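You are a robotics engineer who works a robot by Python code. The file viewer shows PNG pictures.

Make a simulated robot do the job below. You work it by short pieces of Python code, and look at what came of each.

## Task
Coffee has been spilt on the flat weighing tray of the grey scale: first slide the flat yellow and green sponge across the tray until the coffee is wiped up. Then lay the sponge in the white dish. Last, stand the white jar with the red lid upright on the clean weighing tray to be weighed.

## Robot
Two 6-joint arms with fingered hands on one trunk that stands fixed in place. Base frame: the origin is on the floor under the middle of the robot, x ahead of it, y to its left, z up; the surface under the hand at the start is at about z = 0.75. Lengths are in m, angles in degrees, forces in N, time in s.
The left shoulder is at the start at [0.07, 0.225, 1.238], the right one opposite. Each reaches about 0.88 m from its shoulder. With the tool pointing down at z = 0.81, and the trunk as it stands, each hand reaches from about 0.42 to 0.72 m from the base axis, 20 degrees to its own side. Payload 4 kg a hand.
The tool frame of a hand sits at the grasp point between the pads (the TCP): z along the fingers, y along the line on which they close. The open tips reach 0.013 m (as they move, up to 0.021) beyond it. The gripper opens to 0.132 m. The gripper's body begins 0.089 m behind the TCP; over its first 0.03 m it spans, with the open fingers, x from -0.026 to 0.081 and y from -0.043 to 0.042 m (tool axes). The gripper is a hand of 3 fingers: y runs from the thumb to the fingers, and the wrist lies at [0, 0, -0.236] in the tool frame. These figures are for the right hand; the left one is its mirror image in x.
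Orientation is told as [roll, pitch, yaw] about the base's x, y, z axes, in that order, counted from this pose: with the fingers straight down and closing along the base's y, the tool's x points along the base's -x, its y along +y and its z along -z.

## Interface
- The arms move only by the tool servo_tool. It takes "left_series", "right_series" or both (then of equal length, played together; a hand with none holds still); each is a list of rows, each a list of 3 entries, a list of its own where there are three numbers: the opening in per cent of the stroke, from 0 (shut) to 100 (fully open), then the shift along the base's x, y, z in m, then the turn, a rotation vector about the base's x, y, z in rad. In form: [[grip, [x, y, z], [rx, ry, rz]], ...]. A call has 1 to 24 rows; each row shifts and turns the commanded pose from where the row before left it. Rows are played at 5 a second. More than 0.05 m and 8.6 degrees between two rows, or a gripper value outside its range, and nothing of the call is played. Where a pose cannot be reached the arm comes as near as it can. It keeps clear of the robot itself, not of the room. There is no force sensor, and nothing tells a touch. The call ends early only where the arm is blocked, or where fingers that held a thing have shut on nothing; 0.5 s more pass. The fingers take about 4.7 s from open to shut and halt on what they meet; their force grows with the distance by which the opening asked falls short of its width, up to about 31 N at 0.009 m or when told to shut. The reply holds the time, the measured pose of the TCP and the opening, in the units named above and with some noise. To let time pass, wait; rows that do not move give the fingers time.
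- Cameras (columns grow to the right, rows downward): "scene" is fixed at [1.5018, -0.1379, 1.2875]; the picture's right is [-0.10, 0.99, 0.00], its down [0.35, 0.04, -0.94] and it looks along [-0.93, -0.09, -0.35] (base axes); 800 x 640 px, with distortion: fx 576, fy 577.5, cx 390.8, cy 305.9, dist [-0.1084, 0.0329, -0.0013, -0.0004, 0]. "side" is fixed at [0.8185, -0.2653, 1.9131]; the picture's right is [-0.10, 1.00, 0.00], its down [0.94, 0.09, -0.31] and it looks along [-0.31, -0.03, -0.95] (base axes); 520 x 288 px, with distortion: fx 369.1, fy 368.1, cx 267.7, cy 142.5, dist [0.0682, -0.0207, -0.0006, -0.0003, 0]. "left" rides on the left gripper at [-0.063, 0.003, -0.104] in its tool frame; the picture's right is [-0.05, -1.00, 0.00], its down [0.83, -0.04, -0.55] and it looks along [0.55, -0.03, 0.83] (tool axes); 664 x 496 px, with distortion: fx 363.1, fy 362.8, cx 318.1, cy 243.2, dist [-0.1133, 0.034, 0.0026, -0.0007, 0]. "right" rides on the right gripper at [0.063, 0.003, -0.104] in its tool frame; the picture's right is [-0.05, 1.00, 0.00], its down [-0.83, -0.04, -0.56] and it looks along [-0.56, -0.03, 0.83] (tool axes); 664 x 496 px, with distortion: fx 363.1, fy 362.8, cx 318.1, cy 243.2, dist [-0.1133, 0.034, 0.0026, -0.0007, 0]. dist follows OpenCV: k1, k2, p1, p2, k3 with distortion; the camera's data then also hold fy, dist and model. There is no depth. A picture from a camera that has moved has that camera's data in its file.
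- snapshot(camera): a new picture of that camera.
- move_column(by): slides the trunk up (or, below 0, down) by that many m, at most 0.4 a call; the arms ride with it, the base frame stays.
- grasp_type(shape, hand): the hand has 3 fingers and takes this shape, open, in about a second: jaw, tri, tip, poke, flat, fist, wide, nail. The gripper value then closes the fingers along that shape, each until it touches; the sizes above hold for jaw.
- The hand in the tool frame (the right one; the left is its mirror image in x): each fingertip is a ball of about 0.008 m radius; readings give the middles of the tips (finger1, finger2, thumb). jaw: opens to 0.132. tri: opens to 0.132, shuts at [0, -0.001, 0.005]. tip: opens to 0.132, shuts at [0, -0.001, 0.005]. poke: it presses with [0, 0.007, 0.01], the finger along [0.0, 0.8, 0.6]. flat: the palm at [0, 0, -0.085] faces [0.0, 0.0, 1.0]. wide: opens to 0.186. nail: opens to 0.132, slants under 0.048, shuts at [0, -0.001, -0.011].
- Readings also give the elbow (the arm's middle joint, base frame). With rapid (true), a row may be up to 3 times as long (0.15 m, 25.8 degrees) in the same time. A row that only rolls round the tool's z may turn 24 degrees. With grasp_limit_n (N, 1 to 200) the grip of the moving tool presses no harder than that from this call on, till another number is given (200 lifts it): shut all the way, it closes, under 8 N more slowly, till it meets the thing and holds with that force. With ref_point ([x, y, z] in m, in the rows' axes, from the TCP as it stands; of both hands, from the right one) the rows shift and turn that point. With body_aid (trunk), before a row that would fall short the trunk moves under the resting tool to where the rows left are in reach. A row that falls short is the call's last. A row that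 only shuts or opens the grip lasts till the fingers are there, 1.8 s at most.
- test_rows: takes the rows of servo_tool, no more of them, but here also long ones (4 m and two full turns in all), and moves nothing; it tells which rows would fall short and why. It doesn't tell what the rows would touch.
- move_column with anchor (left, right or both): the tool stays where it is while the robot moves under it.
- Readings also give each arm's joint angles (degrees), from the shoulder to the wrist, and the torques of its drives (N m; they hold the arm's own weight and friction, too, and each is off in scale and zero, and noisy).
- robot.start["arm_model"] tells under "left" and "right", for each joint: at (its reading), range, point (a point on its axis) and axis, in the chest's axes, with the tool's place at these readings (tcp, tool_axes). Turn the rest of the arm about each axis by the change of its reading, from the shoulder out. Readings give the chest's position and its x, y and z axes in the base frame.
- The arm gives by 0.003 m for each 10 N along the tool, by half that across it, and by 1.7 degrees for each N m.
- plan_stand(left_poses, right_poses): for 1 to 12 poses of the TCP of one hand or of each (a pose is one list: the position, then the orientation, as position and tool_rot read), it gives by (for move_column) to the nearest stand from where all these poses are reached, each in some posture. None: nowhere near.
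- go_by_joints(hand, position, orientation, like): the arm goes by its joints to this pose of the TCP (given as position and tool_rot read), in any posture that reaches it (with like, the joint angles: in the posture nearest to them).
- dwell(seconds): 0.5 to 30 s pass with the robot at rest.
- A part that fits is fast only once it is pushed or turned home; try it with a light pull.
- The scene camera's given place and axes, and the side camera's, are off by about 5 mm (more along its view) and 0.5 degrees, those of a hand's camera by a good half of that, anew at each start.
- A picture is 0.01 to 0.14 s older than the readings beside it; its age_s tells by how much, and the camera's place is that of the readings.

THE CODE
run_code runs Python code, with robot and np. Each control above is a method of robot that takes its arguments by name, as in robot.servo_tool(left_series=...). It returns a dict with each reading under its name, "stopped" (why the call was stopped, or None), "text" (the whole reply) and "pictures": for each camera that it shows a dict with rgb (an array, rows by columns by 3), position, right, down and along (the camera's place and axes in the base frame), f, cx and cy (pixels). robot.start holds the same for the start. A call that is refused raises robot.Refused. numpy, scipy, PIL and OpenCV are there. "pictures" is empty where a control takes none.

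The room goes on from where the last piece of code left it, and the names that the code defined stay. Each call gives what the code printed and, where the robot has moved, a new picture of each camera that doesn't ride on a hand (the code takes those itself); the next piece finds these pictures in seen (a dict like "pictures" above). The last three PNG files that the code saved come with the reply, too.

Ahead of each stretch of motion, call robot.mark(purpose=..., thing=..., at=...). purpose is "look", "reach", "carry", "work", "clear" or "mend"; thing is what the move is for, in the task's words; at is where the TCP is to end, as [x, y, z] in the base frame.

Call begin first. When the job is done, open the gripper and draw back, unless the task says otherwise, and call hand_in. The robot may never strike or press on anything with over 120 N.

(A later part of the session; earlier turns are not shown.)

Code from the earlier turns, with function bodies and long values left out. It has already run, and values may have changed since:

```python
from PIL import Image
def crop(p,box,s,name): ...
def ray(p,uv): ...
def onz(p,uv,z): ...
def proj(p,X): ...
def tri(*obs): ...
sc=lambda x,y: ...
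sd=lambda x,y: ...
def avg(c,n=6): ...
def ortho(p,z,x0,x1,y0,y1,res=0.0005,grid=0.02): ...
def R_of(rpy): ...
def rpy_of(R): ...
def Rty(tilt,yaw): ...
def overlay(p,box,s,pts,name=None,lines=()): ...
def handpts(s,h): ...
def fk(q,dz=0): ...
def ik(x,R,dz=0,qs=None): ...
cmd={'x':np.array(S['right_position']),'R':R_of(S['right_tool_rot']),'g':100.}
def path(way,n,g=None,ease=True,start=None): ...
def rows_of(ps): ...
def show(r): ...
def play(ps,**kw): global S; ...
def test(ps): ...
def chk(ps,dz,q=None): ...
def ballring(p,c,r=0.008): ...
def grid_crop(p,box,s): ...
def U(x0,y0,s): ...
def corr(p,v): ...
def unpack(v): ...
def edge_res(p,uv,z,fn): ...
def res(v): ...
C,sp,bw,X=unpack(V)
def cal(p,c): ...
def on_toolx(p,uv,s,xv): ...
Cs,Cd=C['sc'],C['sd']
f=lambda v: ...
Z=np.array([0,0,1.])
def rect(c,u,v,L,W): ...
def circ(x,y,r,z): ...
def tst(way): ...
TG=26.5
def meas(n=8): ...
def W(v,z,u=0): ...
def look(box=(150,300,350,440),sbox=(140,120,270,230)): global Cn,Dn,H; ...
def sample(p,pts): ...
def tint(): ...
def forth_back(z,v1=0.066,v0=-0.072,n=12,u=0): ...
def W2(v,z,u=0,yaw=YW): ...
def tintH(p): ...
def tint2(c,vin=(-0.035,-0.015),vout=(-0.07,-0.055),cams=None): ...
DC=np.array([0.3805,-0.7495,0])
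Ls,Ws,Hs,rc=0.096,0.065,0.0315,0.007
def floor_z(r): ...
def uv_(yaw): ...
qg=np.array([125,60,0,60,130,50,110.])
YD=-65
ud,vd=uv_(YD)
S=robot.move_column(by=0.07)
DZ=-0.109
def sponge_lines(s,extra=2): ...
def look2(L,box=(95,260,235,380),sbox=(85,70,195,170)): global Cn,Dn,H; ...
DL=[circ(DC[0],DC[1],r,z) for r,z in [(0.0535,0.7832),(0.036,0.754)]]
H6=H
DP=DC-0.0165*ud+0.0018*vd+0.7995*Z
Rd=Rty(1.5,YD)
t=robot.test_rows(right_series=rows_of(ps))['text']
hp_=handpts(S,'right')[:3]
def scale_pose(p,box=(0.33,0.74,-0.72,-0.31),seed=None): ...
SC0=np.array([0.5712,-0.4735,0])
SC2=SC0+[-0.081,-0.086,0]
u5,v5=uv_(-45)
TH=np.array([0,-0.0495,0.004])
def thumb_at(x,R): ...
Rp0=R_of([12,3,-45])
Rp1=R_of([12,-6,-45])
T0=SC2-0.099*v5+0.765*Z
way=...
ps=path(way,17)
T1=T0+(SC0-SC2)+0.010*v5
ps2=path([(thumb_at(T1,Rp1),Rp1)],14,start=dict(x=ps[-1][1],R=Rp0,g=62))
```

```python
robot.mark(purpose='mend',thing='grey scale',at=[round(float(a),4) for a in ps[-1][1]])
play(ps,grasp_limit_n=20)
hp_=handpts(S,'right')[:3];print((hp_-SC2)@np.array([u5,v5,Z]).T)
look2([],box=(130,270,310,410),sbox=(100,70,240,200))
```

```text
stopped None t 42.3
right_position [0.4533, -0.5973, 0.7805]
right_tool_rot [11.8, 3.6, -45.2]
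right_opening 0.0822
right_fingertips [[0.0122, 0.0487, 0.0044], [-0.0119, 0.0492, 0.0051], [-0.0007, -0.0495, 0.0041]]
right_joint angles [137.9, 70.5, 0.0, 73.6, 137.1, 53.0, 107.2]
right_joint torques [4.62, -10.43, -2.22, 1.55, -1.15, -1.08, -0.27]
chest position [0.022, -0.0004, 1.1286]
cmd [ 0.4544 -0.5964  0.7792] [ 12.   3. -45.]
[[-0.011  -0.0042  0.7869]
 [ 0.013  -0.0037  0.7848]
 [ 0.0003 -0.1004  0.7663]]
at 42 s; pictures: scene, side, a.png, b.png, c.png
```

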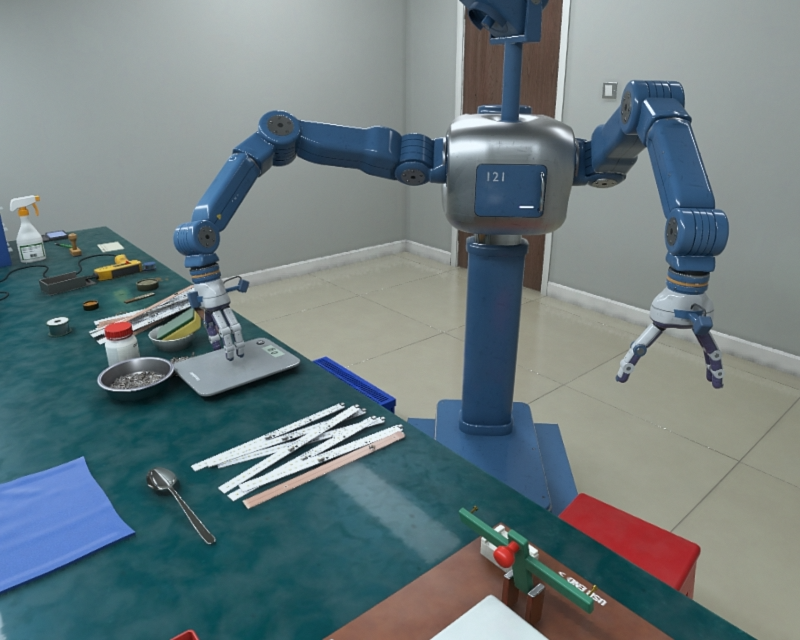

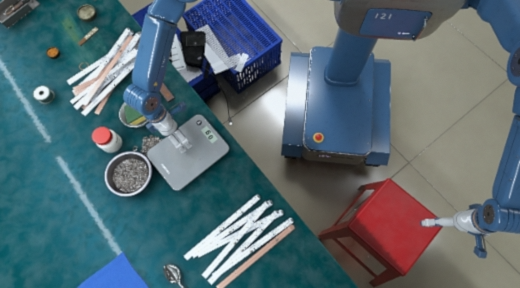

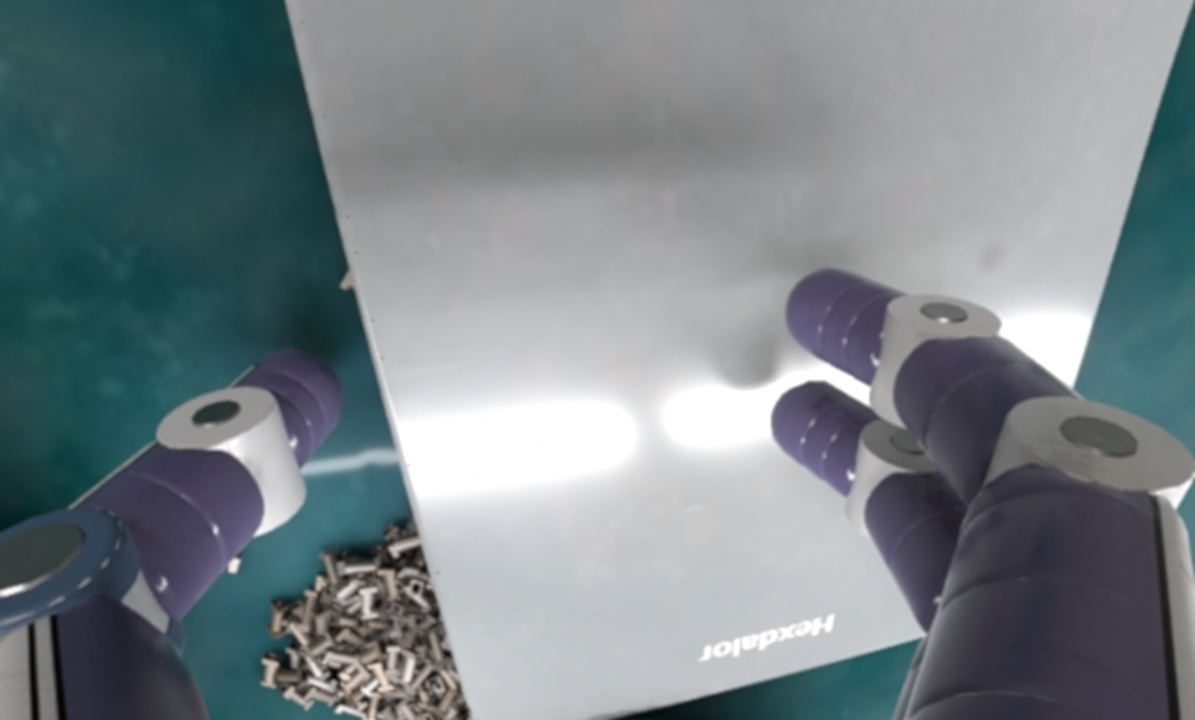

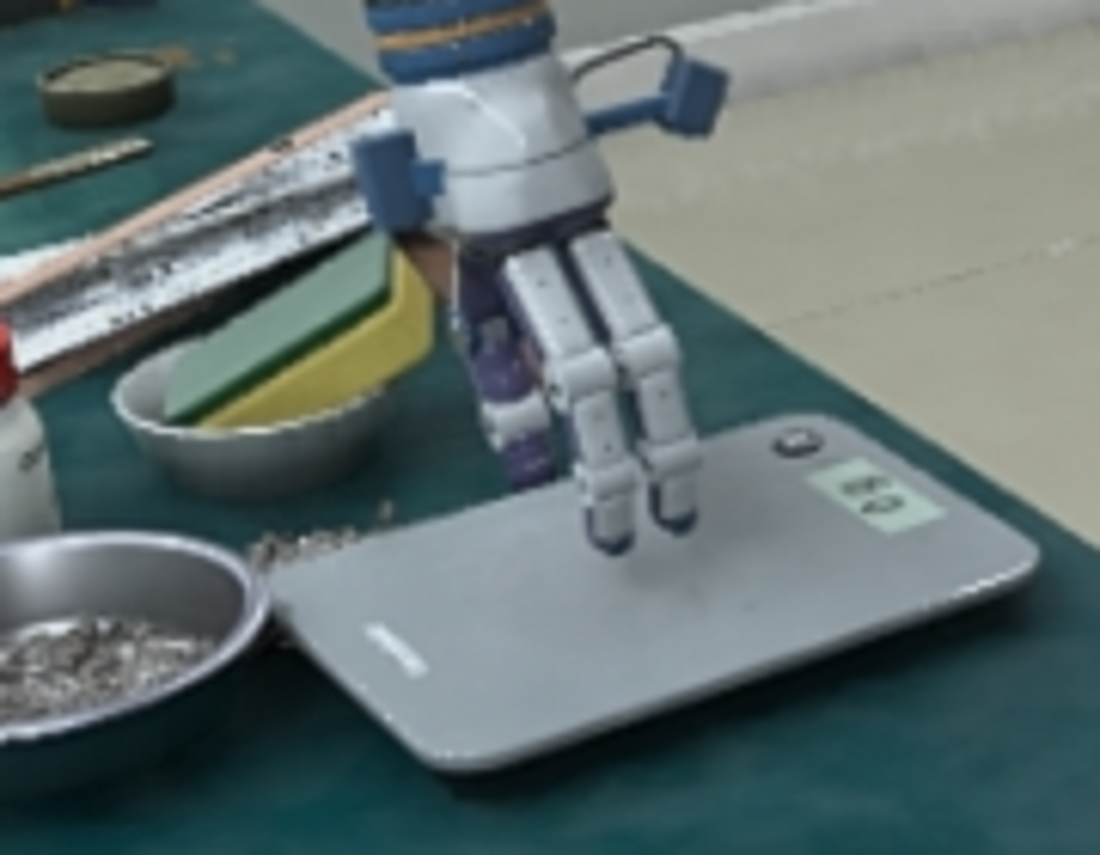

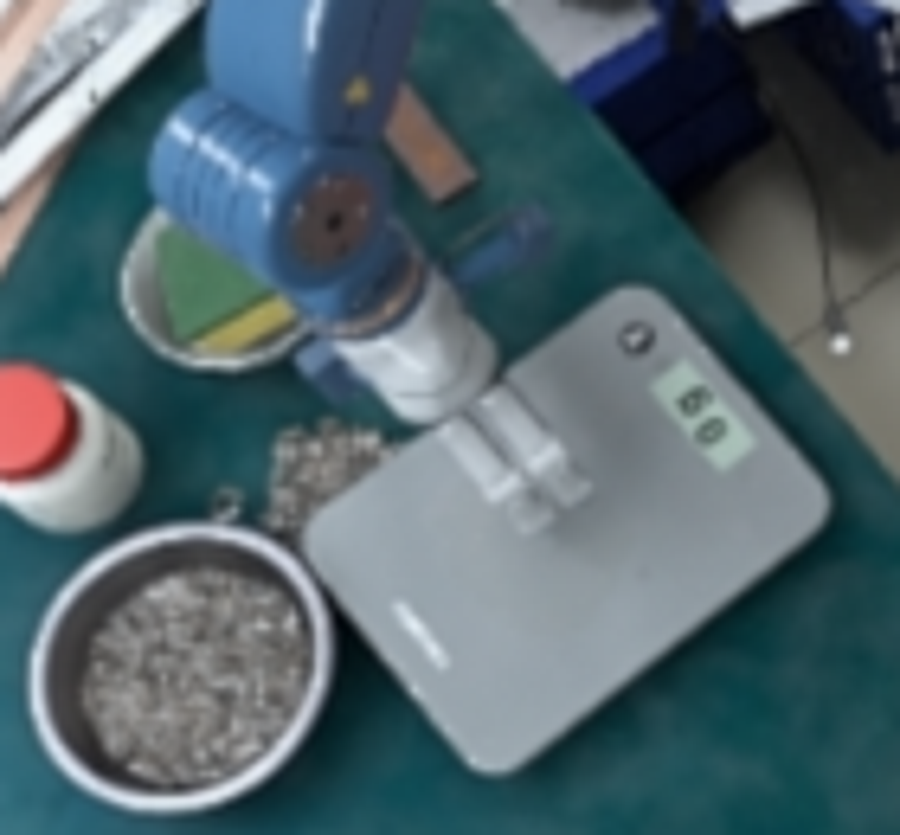

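```python
T1=T0+(SC0-SC2)+0.0105*v5-0.001*Z
ps=path([(cmd['x']+0.006*v5-0.001*Z,Rp0),(thumb_at(T1,Rp1),Rp1)],15)
robot.mark(purpose='mend',thing='grey scale',at=[round(float(a),4) for a in ps[-1][1]])
play(ps)
hp_=handpts(S,'right')[:3];print((hp_-SC0)@np.array([u5,v5,Z]).T)
SL=[rect(SC0+0.769*Z,u5,v5,0.221,0.171)]
look2(SL,box=(90,280,350,440),sbox=(80,80,270,230))
print(scale_pose(Dn,seed=SC0))
```

```text
stopped None t 45.7
right_position [0.5398, -0.5, 0.7782]
right_tool_rot [12.0, -5.6, -45.1]
right_opening 0.0819
right_fingertips [[0.0122, 0.0487, 0.0044], [-0.0119, 0.0492, 0.0051], [-0.0007, -0.0495, 0.0041]]
right_joint angles [130.6, 51.7, 0.0, 86.1, 142.4, 30.5, 121.3]
right_joint torques [7.05, -7.81, -2.42, 2.23, -0.92, -1.62, -0.07]
chest position [0.0219, -0.0007, 1.1286]
cmd [ 0.5412 -0.5014  0.7781] [ 12.  -6. -45.]
[[-0.0161  0.0076  0.7828]
 [ 0.008   0.0082  0.7846]
 [-0.0015 -0.0885  0.764 ]]
[ 0.0911  0.0854 -0.0823 -0.0901  0.1185 -0.1026]
at 46 s; pictures: scene, side, a.png, b.png, c.png
```

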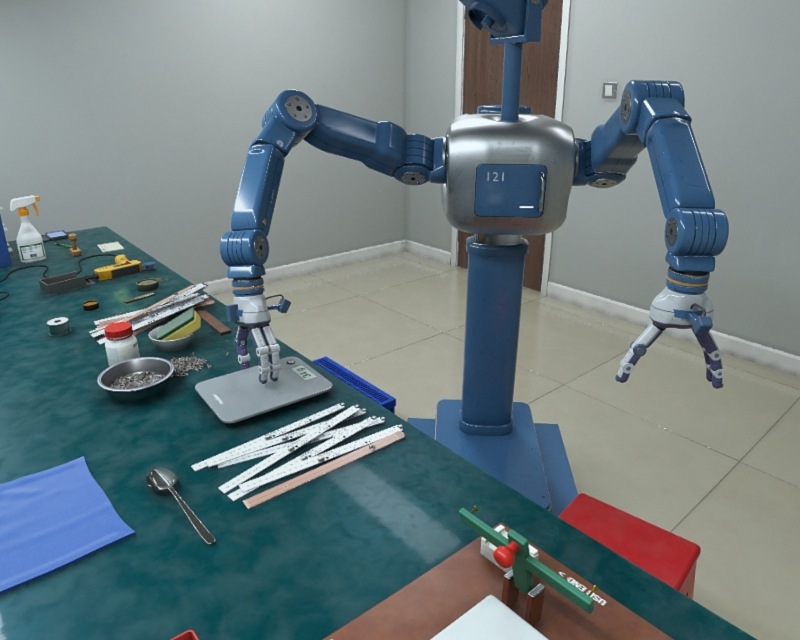

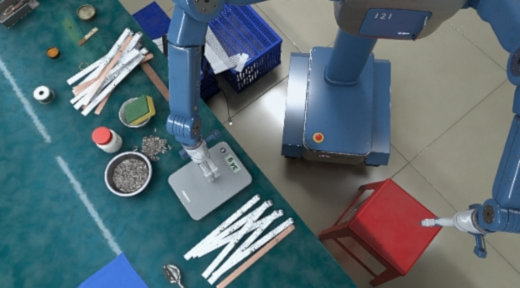

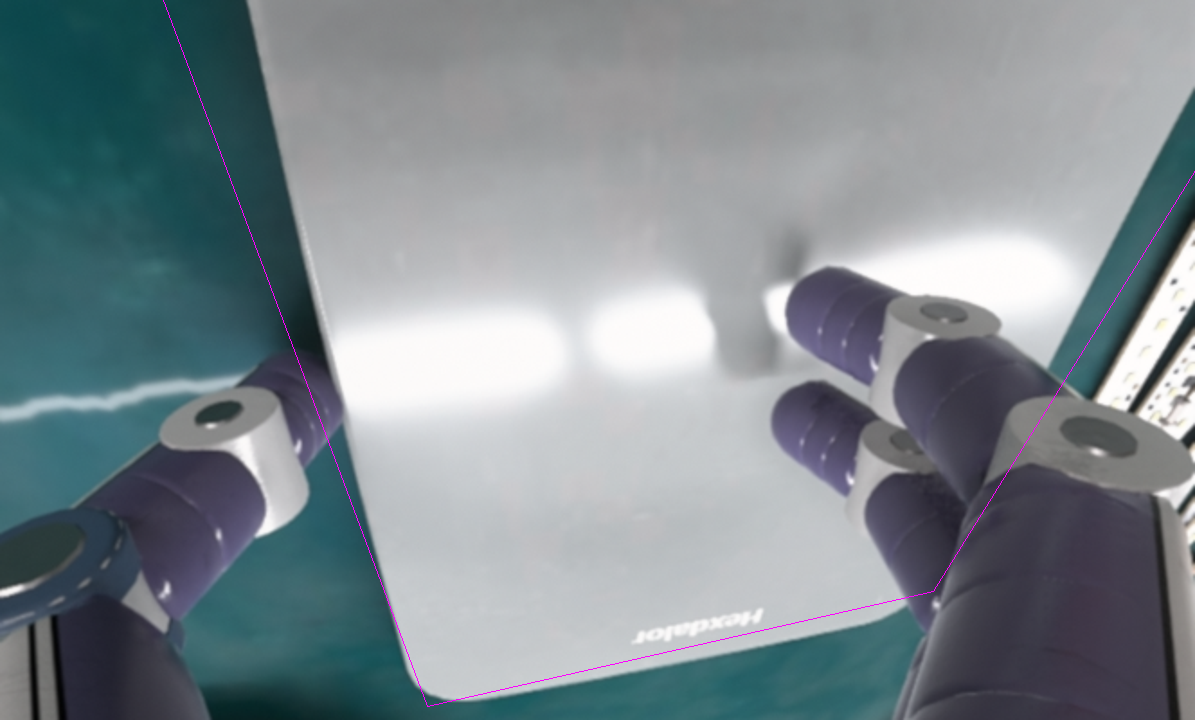

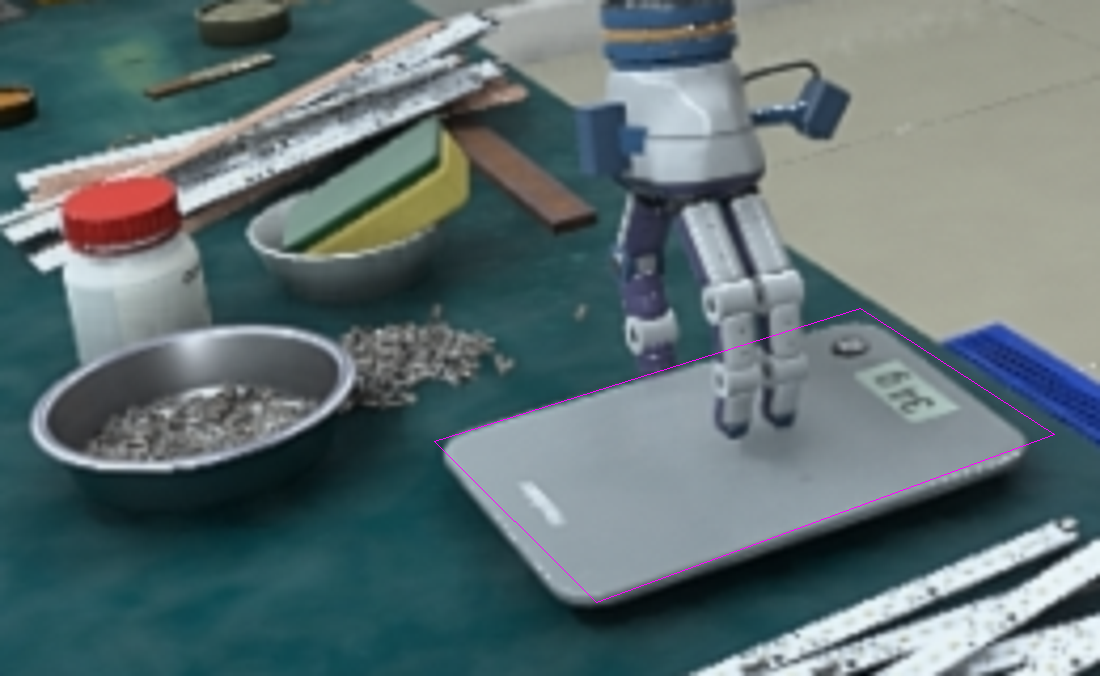

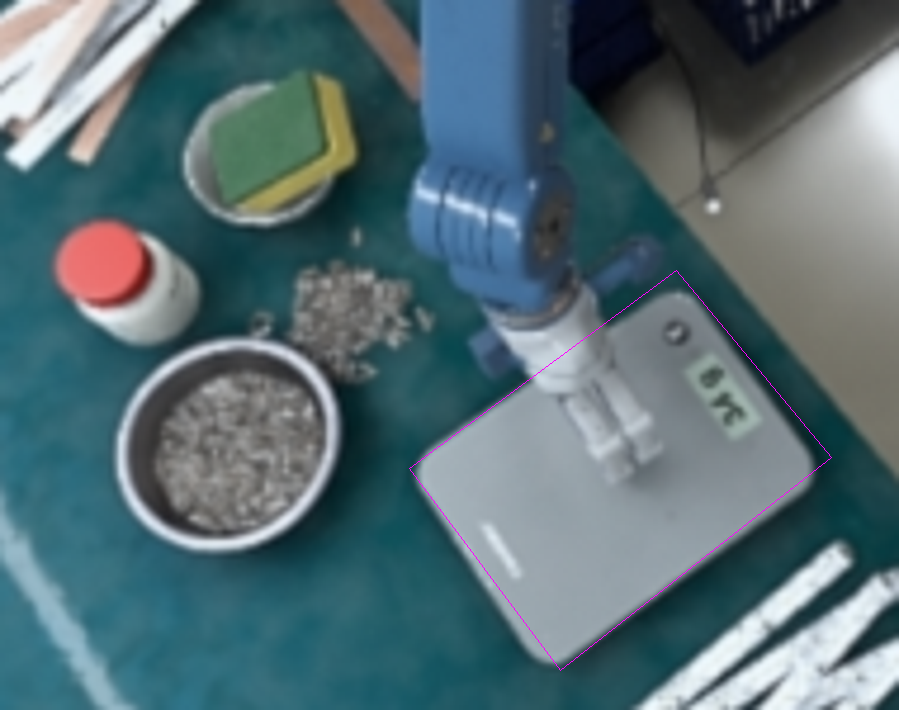

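```python
JC=np.array([0.4862,-0.8133,0])
def JL(c,dz=0): return [circ(c[0],c[1],r,z+dz) for r,z in [(0.027,0.8365),(0.032,0.806),(0.032,0.7525)]]
overlay(H6,(330,250,560,496),4,[],'a.png',JL(JC))
overlay(Cn,(95,312,155,375),14,[],'b.png',JL(JC))
ims=[ortho(p,0.755,0.40,0.58,-0.78,-0.58,res=0.0004) for p in (Cd,Dn)]
Wd=Image.new('RGB',(ims[0].width*2,ims[0].height)); Wd.paste(ims[0],(0,0)); Wd.paste(ims[1],(ims[0].width,0)); Wd.save('c.png')
SC3=SC0+0.005*u5+0.003*v5
PUT=SC3+0.012*uv_(-48)[0];print(PUT)
for t in [26,28,30]:
  for y in [-40,-48,-55]:
    R=Rty(t,y);print(t,y,[(np.round(a).astype(int).tolist(),round(float(e),4)) for a,e in [ik(JC-0.002*uv_(y)[0]+z*Z,R,DZ,qg) for z in (0.799,0.855)]])
  for y in [-25,-18,-10]:
    R=Rty(t,y);print('   put',y,[(np.round(a).astype(int).tolist(),round(float(e),4)) for a,e in [ik(PUT-0.002*uv_(y)[0]+z*Z,R,DZ,qg) for z in (0.817,0.855)]])
```

```text
[ 0.5849 -0.4838  0.    ]
26 -40 [([114, 65, 0, 43, 164, 33, 74], 0.0015), ([130, 68, 0, 47, 143, 40, 84], 0.0)]
26 -48 [([114, 64, 0, 44, 157, 32, 89], 0.0), ([130, 67, 0, 49, 136, 39, 99], 0.0)]
26 -55 [([113, 62, 0, 45, 150, 32, 102], 0.0), ([129, 66, 0, 50, 132, 39, 110], 0.0)]
   put -25 [([136, 45, 0, 99, 86, 22, 162], 0.0), ([142, 47, 0, 100, 92, 27, 154], 0.0)]
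   put -18 [([137, 48, 0, 98, 89, 20, 149], 0.0), ([144, 50, 0, 100, 95, 26, 142], 0.0)]
   put -10 [([137, 51, 0, 97, 98, 19, 131], 0.0), ([145, 53, 0, 99, 101, 25, 126], 0.0)]
28 -40 [([116, 66, 0, 46, 161, 30, 75], 0.0), ([134, 71, 0, 51, 136, 37, 88], 0.0)]
28 -48 [([117, 65, 0, 48, 150, 29, 93], 0.0), ([134, 69, 0, 53, 128, 37, 103], 0.0)]
28 -55 [([116, 64, 0, 49, 143, 29, 107], 0.0), ([133, 68, 0, 53, 124, 37, 115], 0.0)]
   put -25 [([136, 46, 0, 100, 77, 22, 170], 0.0), ([143, 48, 0, 102, 84, 27, 161], 0.0)]
   put -18 [([137, 49, 0, 100, 80, 20, 157], 0.0), ([144, 51, 0, 102, 87, 26, 148], 0.0)]
   put -10 [([138, 52, 0, 99, 88, 18, 139], 0.0), ([146, 55, 0, 101, 94, 25, 132], 0.0)]
30 -40 [([119, 68, 0, 49, 156, 27, 78], 0.0), ([139, 73, 0, 54, 128, 35, 92], 0.0)]
30 -48 [([120, 67, 0, 51, 143, 26, 98], 0.0), ([138, 72, 0, 56, 119, 35, 108], 0.0)]
30 -55 [([119, 65, 0, 52, 135, 26, 113], 0.0), ([136, 70, 0, 56, 115, 36, 121], 0.0)]
   put -25 [([136, 47, 0, 101, 73, 22, 172], 0.0044), ([143, 49, 0, 104, 77, 27, 167], 0.0)]
   put -18 [([138, 50, 0, 101, 70, 20, 166], 0.0), ([145, 53, 0, 103, 79, 26, 154], 0.0)]
   put -10 [([139, 54, 0, 100, 79, 18, 147], 0.0), ([147, 57, 0, 102, 86, 24, 137], 0.0)]
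at 46 s; pictures: a.png, b.png, c.png
```

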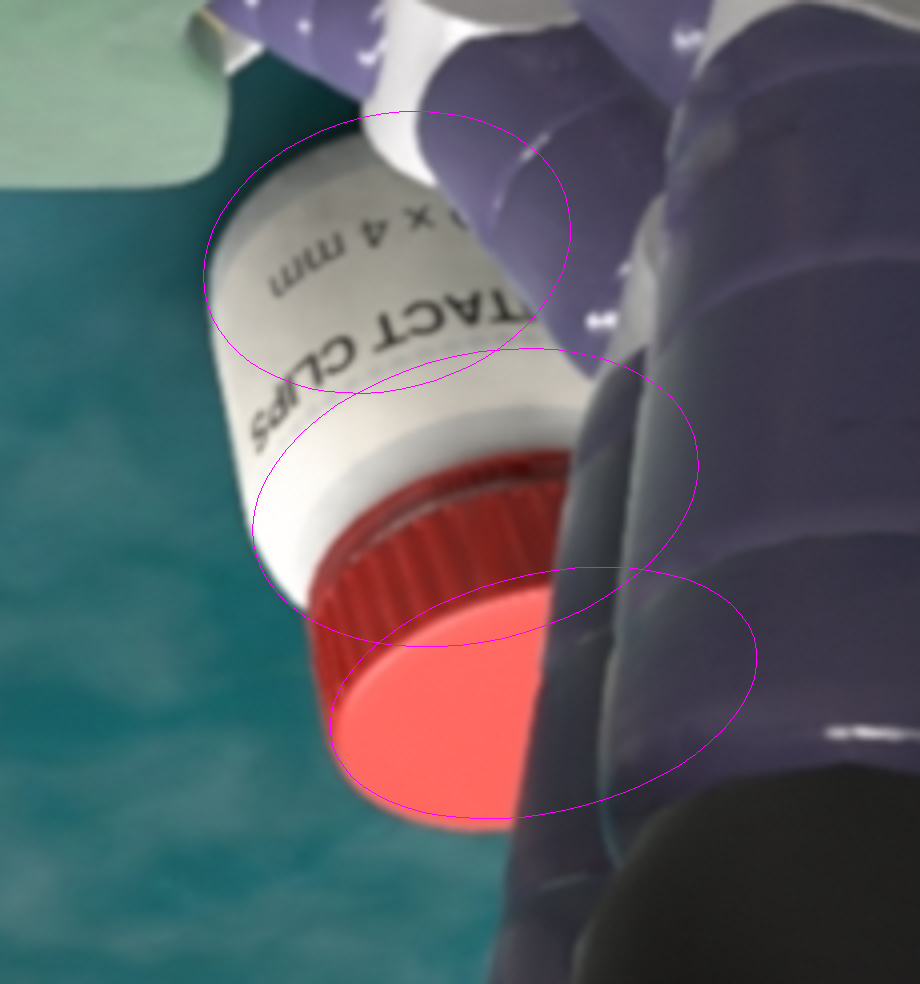

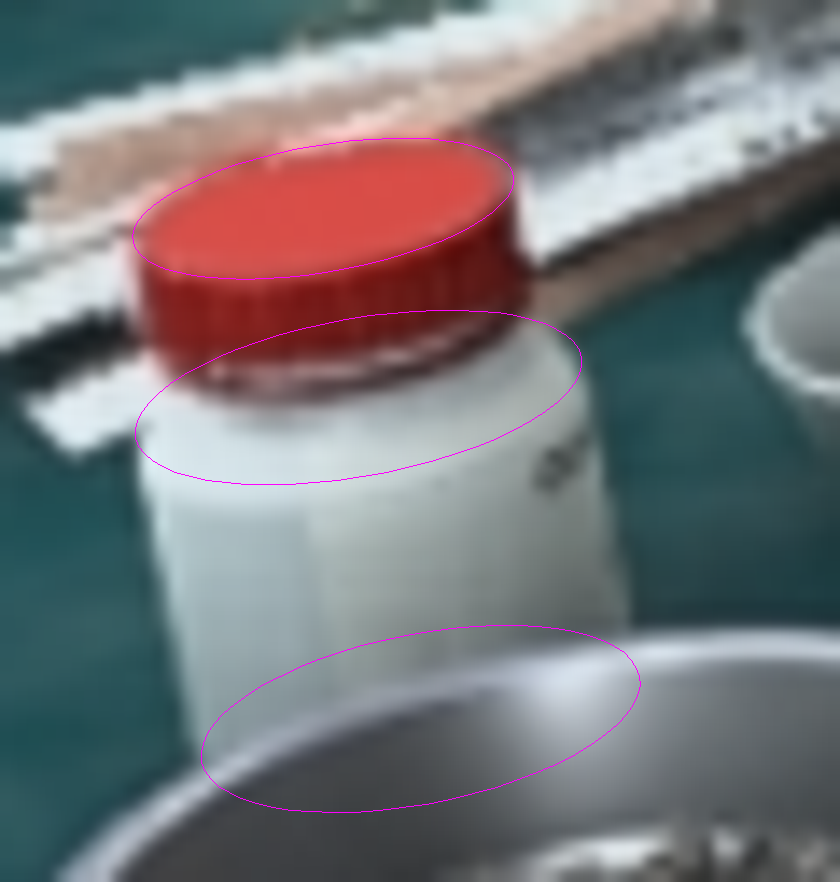

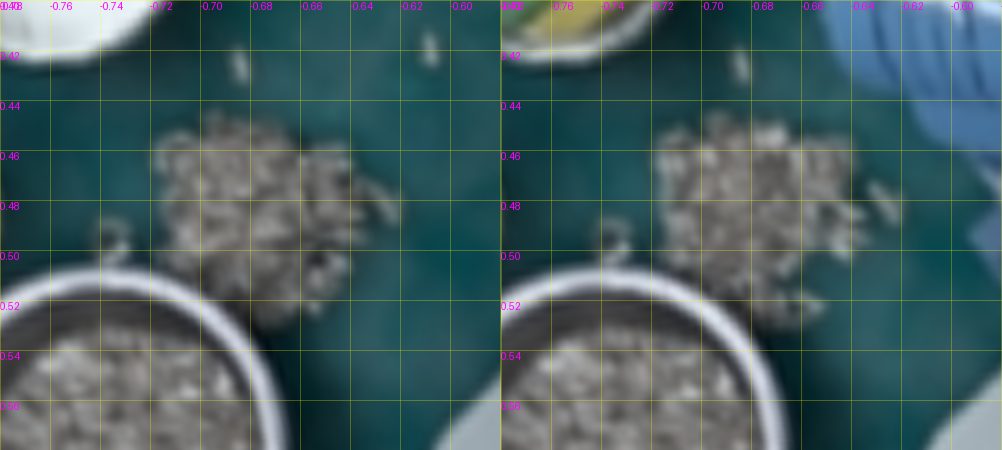

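```python
JC=np.array([0.4870,-0.8142,0]);TJ=27.5;YJ=-46;uj,vj=uv_(YJ);Rj=Rty(TJ,YJ)
JG=JC-0.002*uj-0.001*vj+0.796*Z
JA=JC-0.022*uj-0.001*vj+0.860*Z
way=[(cmd['x']-0.010*v5+0.022*Z,R_of([11,-7,-45])),([0.525,-0.560,0.845],R_of([7,-11,-45])),([0.500,-0.690,0.872],R_of([2,-18,-45.5])),(JA,Rty(26,YJ))]
ps=path(way,14,g=[62,62,62]+[57]*11)
ps2=path([(JG,Rj)],7,start=dict(x=JA,R=way[-1][1],g=57))
chk(ps+ps2,DZ);test(ps+ps2)
t=robot.test_rows(right_series=rows_of(ps+ps2))['text']
if t.startswith('every row'):
    robot.mark(purpose='reach',thing='white jar with the red lid',at=[round(float(a),4) for a in JG])
    play(ps)
    look2(JL(JC),box=(70,250,230,400),sbox=(70,70,200,200))
```

```text
[ 0.538  -0.5036  0.7874] [ 12.  -6. -45.] [133.  53.   0.  87. 137.  31. 125.] 0.0
[ 0.5339 -0.509   0.8012] [ 11.  -7. -45.] [137.  56.   0.  89. 131.  34. 129.] 0.0
[ 0.5306 -0.5211  0.8176] [ 10.  -8. -45.] [141.  58.   0.  90. 124.  38. 133.] 0.0
[ 0.5277 -0.5418  0.8352] [  8. -10. -45.] [145.  61.   0.  89. 119.  42. 134.] 0.0
[ 0.5237 -0.5674  0.8478] [  7. -11. -45.] [148.  64.   0.  87. 114.  46. 134.] 0.0
[ 0.5181 -0.598   0.8577] [  5. -13. -45.] [151.  67.   0.  85. 110.  49. 132.] 0.0
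[ 0.5117 -0.6328  0.866 ] [  4. -15. -45.] [154.  70.   0.  81. 107.  52. 129.] 0.0
[ 0.5047 -0.6682  0.871 ] [  3. -17. -45.] [155.  72.   0.  77. 106.  53. 126.] 0.0
[ 0.4975 -0.7007  0.8719] [  2. -19. -46.] [154.  73.   0.  73. 105.  52. 122.] 0.0
[ 0.4904 -0.7299  0.8708] [  1. -21. -46.] [154.  75.   0.  69. 104.  51. 119.] 0.0
[ 0.4837 -0.7551  0.8684] [  1. -23. -46.] [153.  76.   0.  65. 105.  49. 115.] 0.0
[ 0.4779 -0.7755  0.8652] [  0. -24. -46.] [151.  76.   0.  62. 108.  46. 112.] 0.0
[ 0.4736 -0.7903  0.8622] [  0. -25. -46.] [148.  76.   0.  59. 111.  44. 109.] 0.0
[ 0.471  -0.7991  0.86  ] [  0. -26. -46.] [146.  75.   0.  58. 113.  43. 107.] 0.0
[ 0.472  -0.8001  0.8553] [  0. -26. -46.] [144.  74.   0.  57. 116.  41. 106.] 0.0
[ 0.474  -0.8021  0.8464] [  0. -26. -46.] [139.  73.   0.  56. 122.  39. 104.] 0.0
[ 0.4765 -0.8048  0.8345] [ -0. -27. -46.] [133.  71.   0.  54. 129.  36. 100.] 0.0
[ 0.4794 -0.8077  0.8215] [  0. -27. -46.] [127.  69.   0.  51. 138.  33.  96.] 0.0
[ 0.4819 -0.8104  0.8096] [  0. -27. -46.] [121.  67.   0.  49. 147.  31.  91.] 0.0
[ 0.4839 -0.8124  0.8007] [ -0. -27. -46.] [116.  65.   0.  47. 154.  30.  88.] 0.0
[ 0.4849 -0.8135  0.796 ] [  0. -27. -46.] [114.  64.   0.  46. 157.  30.  86.] 0.0
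max step 0.036418025139821765 2.293188563470163
right hand would fall short: row 21 (row 21: joint 4 at its end (1 is at the shoulder); short by 0.005 m and 0.0 degrees; another posture of the arm reaches the last pose; with body_aid the robot looks for a place from which the rows are in reach)
right fingertips at the last pose, as now bent (base frame): [[0.514, -0.773, 0.786], [0.529, -0.789, 0.797], [0.451, -0.849, 0.792]]
at 46 s; pictures: scene, side
```

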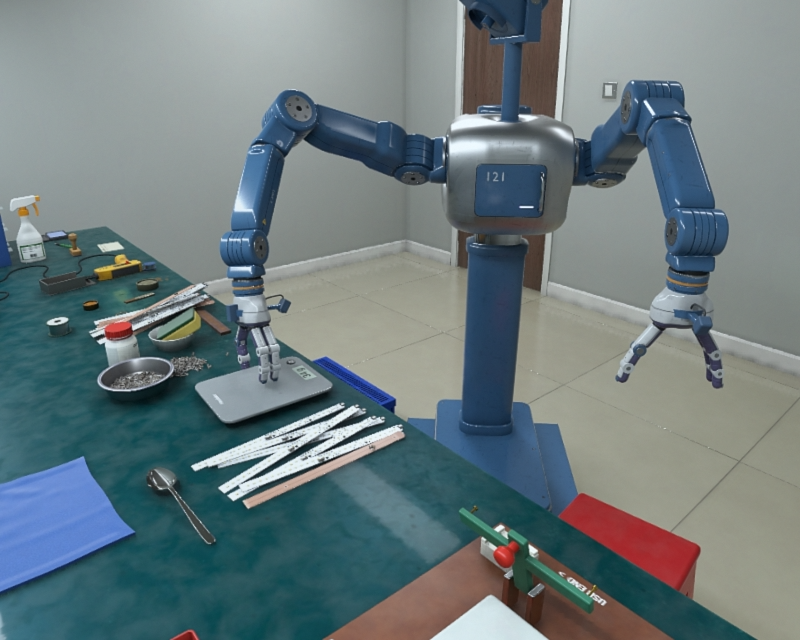

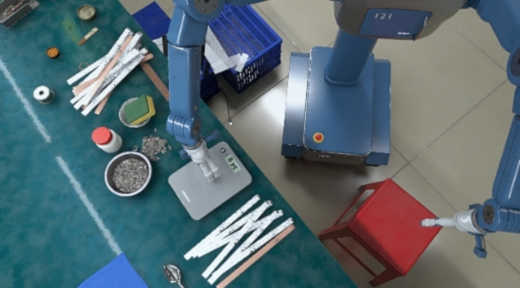

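```python
TJ=29;YJ=-52;uj,vj=uv_(YJ);Rj=Rty(TJ,YJ)
JG=JC-0.002*uj-0.001*vj+0.7965*Z
JA=JC-0.020*uj-0.001*vj+0.860*Z
way=[(cmd['x']-0.010*v5+0.022*Z,R_of([11,-7,-45])),([0.525,-0.560,0.845],R_of([7,-11,-46.5])),([0.503,-0.690,0.872],R_of([2,-18,-49])),(JA,Rty(27,YJ))]
ps=path(way,14,g=[62,62,62]+[57]*11)
ps2=path([(JG,Rj)],7,start=dict(x=JA,R=way[-1][1],g=57))
YP=-14;Rput=Rty(TJ,YP);JP=PUT-0.002*uv_(YP)[0]+(0.7965+0.0185)*Z
cway=[(JG+[0,0.002,0.040],Rj),([0.500,-0.775,0.856],Rty(TJ,-49)),([0.550,-0.650,0.857],Rty(TJ,-36)),(JP+[-0.004,-0.020,0.030],Rty(TJ,-16)),(JP,Rput)]
ps3=path(cway,22,start=dict(x=JG,R=Rj,g=57))
q=chk(ps2[-2:]+ps3,DZ,qg)
t=robot.test_rows(right_series=rows_of(ps+ps2))['text'];print(t)
t2=robot.test_rows(right_series=rows_of(ps[6::7]+ps2[-1:]+ps3[1:]))['text'];print(t2)
if t.startswith('every row') and t2.startswith('every row'):
    robot.mark(purpose='reach',thing='white jar with the red lid',at=[round(float(a),4) for a in JG])
    play(ps)
    look2(JL(JC),box=(70,250,230,400),sbox=(70,70,200,200))
```

```text
[ 0.4842 -0.8122  0.8011] [  0. -29. -52.] [119.  65.   0.  50. 141.  28. 104.] 0.0
[ 0.485  -0.8132  0.7965] [  0. -29. -52.] [117.  65.   0.  49. 145.  27. 102.] 0.0
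[ 0.485  -0.8132  0.806 ] [  0. -29. -52.] [120.  66.   0.  50. 140.  28. 105.] 0.0
[ 0.485  -0.8127  0.8191] [  0. -29. -52.] [124.  67.   0.  52. 134.  30. 108.] 0.0
[ 0.485  -0.8117  0.8328] [  0. -29. -52.] [129.  68.   0.  53. 128.  32. 110.] 0.0
[ 0.4866 -0.8067  0.8436] [  0. -29. -51.] [134.  69.   0.  56. 122.  34. 113.] 0.0
[ 0.494  -0.7892  0.8531] [  0. -29. -50.] [140.  71.   0.  61. 112.  36. 119.] 0.0
[ 0.5024 -0.7693  0.8561] [ -0. -29. -48.] [144.  72.   0.  65. 105.  38. 123.] 0.0
[ 0.511  -0.7494  0.8564] [ -0. -29. -46.] [146.  72.   0.  69. 101.  38. 126.] 0.0
[ 0.5206 -0.7275  0.8567] [ -0. -29. -44.] [148.  72.   0.  73.  97.  39. 129.] 0.0
[ 0.5307 -0.7043  0.8569] [ -0. -29. -42.] [148.  71.   0.  76.  95.  38. 131.] 0.0
[ 0.5402 -0.6803  0.857 ] [ -0. -29. -39.] [149.  70.   0.  80.  93.  38. 133.] 0.0
[ 0.5483 -0.6561  0.857 ] [  0. -29. -37.] [149.  69.   0.  83.  92.  37. 135.] 0.0
[ 0.5546 -0.6317  0.8569] [  0. -29. -34.] [149.  68.   0.  87.  90.  36. 137.] 0.0
[ 0.56   -0.6069  0.8562] [ -0. -29. -30.] [149.  67.   0.  90.  88.  35. 138.] 0.0
[ 0.5647 -0.5827  0.8551] [  0. -29. -27.] [149.  65.   0.  93.  87.  34. 139.] 0.0
[ 0.5687 -0.5603  0.8535] [ -0. -29. -24.] [148.  63.   0.  95.  86.  32. 141.] 0.0
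[ 0.5722 -0.5403  0.8514] [ -0. -29. -22.] [147.  61.   0.  97.  86.  30. 142.] 0.0
[ 0.5752 -0.5235  0.849 ] [ -0. -29. -19.] [146.  59.   0.  99.  85.  28. 142.] 0.0
[ 0.5777 -0.5099  0.8465] [  0. -29. -17.] [145.  57.   0. 100.  85.  26. 143.] 0.0
[ 0.5797 -0.4995  0.8428] [  0. -29. -16.] [144.  56.   0. 100.  85.  25. 144.] 0.0
[ 0.5812 -0.492   0.8322] [  0. -29. -15.] [141.  54.   0. 100.  83.  22. 147.] 0.0
[ 0.5823 -0.4867  0.8218] [  0. -29. -14.] [139.  52.   0. 100.  80.  20. 151.] 0.0
[ 0.5829 -0.4833  0.815 ] [  0. -29. -14.] [137.  51.   0. 100.  78.  19. 153.] 0.0
every row is in reach
right fingertips at the last pose, as now bent (base frame): [[0.518, -0.777, 0.786], [0.531, -0.793, 0.798], [0.447, -0.845, 0.793]]
every row is in reach
right fingertips at the last pose, as now bent (base frame): [[0.587, -0.434, 0.805], [0.607, -0.439, 0.817], [0.573, -0.532, 0.811]]
stopped None t 49.7
right_position [0.4734, -0.7987, 0.8598]
right_tool_rot [-0.2, -26.7, -52.1]
right_opening 0.0746
right_fingertips [[0.0122, 0.0446, 0.0043], [-0.012, 0.0455, 0.0049], [-0.0009, -0.0463, 0.0039]]
right_joint angles [143.9, 73.3, 0.0, 59.0, 110.6, 41.9, 117.4]
right_joint torques [3.13, -13.54, -2.43, 1.28, -1.44, -1.28, -0.23]
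chest position [0.0221, -0.0004, 1.1286]
cmd [ 0.4739 -0.7991  0.86  ] [  0. -27. -52.]
at 50 s; pictures: scene, side, a.png, b.png, c.png
```

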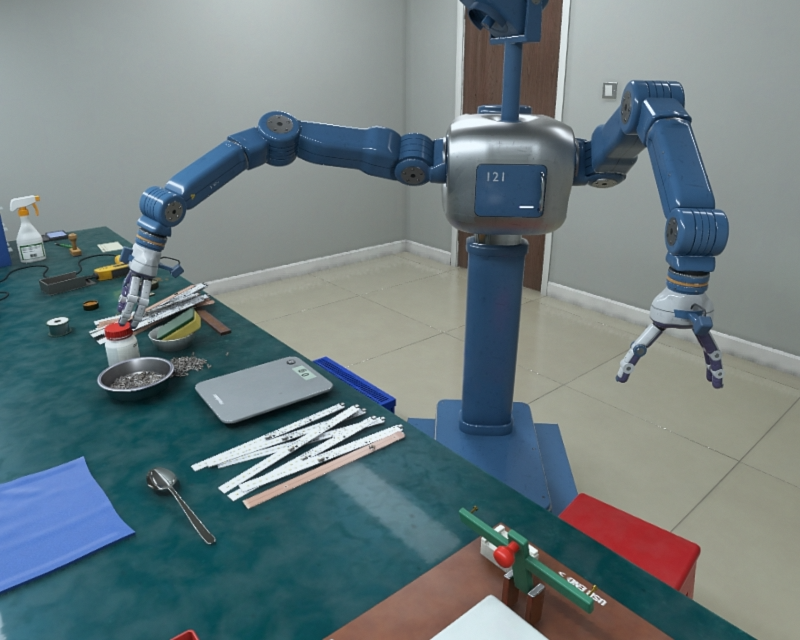

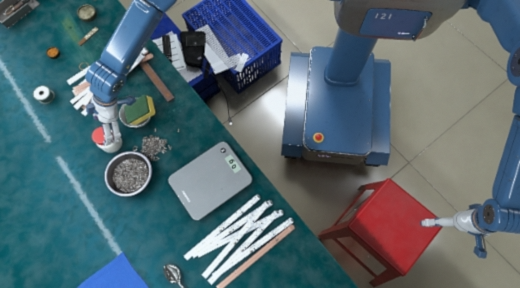

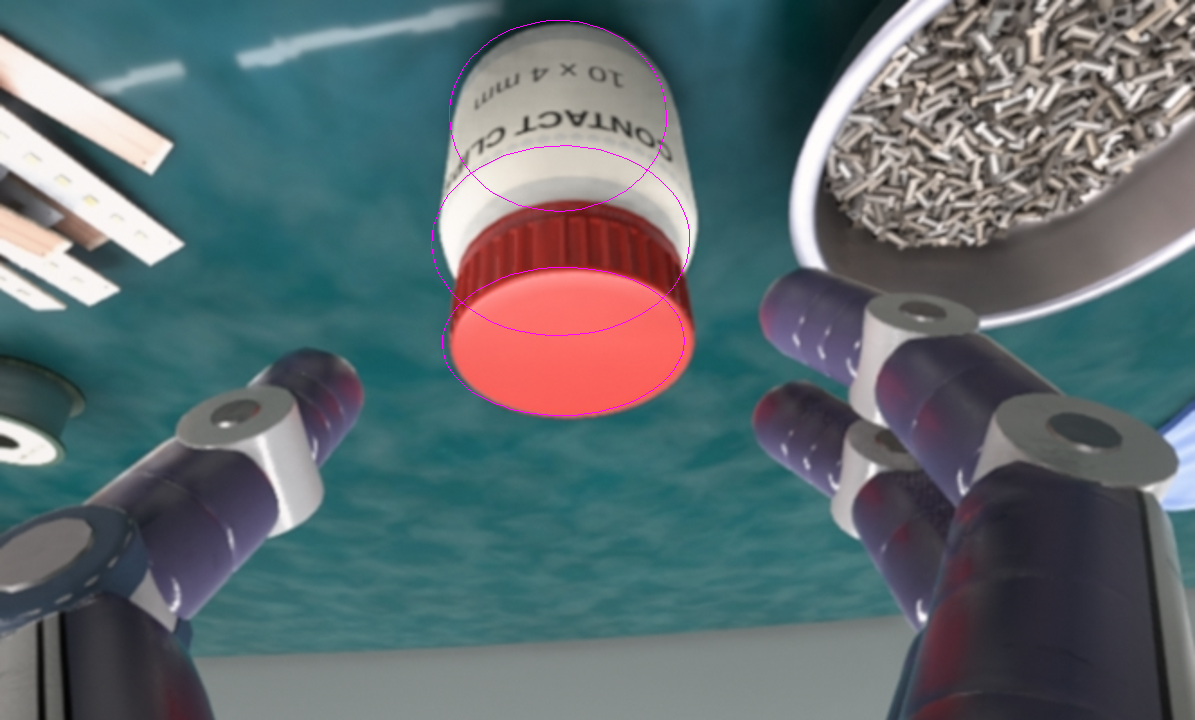

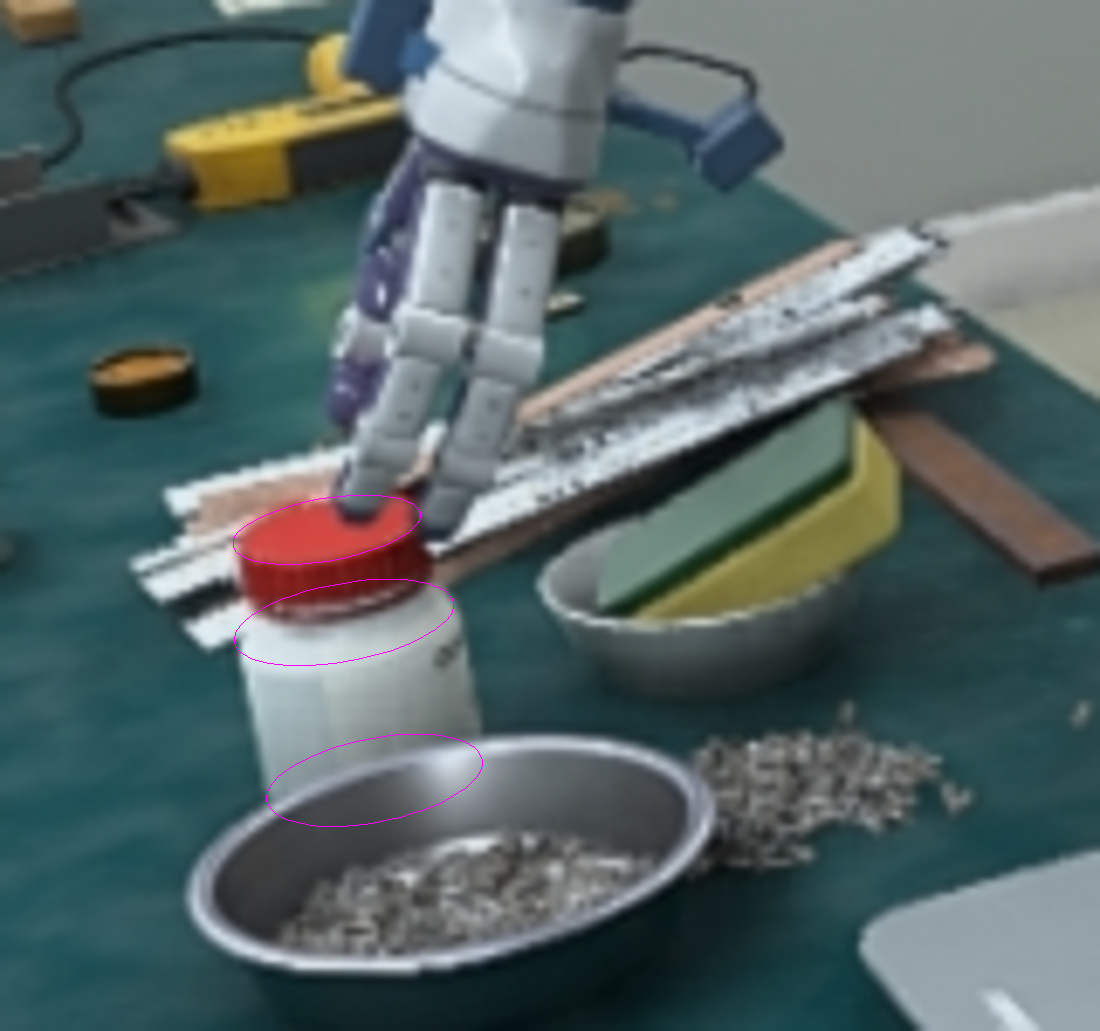

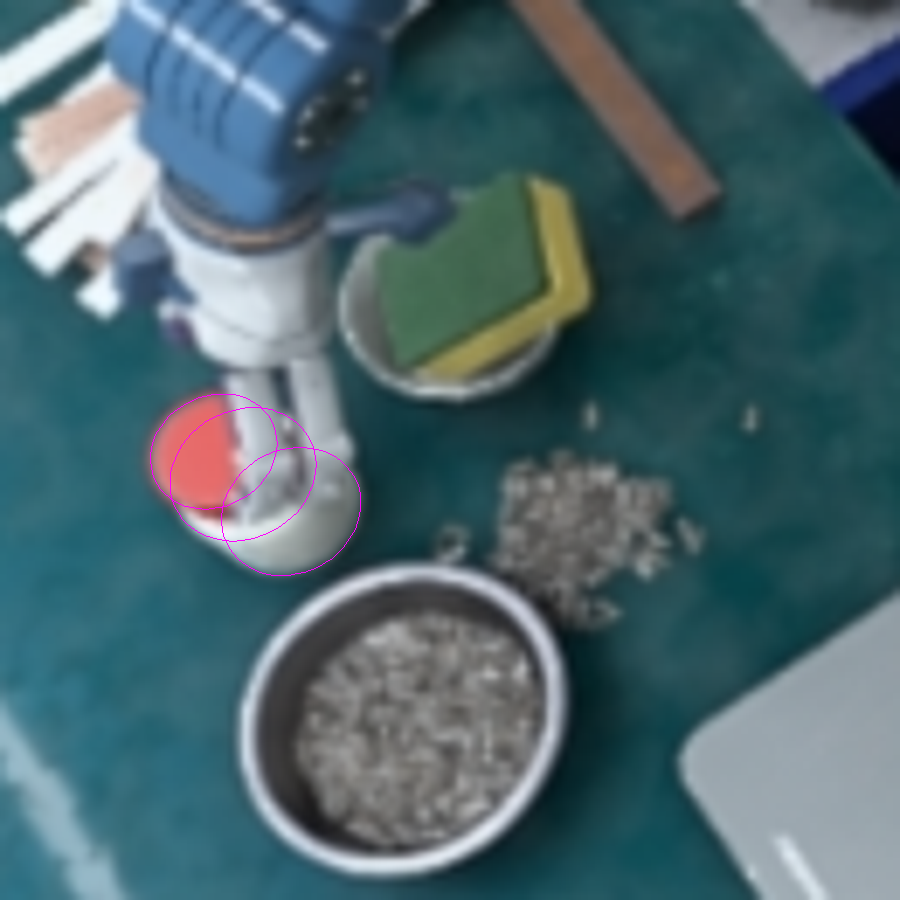

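```python
Ctray,Dtray=Cn,Dn
JC=JC+0.0016*vj
JG=JC-0.0015*uj-0.0005*vj+0.7965*Z
ps=path([(JG,Rj)],7)+[(30,JG,Rj)]
robot.mark(purpose='reach',thing='white jar with the red lid',at=[round(float(a),4) for a in JG])
play(ps,grasp_limit_n=22)
hp_=handpts(S,'right')[:3];print((hp_-JC)@np.array([uj,vj,Z]).T)
look2(JL(JC),box=(70,250,230,400),sbox=(70,70,200,200));SJ=S;HJ=H
print(scale_pose(Dn,seed=SC3))
```

```text
stopped None t 52.5
right_position [0.4864, -0.8121, 0.7971]
right_tool_rot [0.2, -28.5, -51.9]
right_opening 0.0553
right_fingertips [[0.0126, 0.0363, 0.0044], [-0.0121, 0.036, 0.0048], [0.0, -0.0357, 0.0038]]
right_joint angles [115.7, 63.9, 0.0, 48.3, 147.6, 27.9, 100.1]
right_joint torques [4.94, -7.72, -1.59, -0.83, -1.17, -1.51, -0.21]
chest position [0.0222, -0.0005, 1.1286]
cmd [ 0.4869 -0.8123  0.7965] [ -0. -29. -52.]
[[-0.0111  0.0355  0.7873]
 [ 0.0108  0.0353  0.7988]
 [-0.0001 -0.0365  0.7937]]
[ 0.0887  0.0826 -0.0825 -0.086   0.1136 -0.1076]
at 53 s; pictures: scene, side, a.png, b.png, c.png
```

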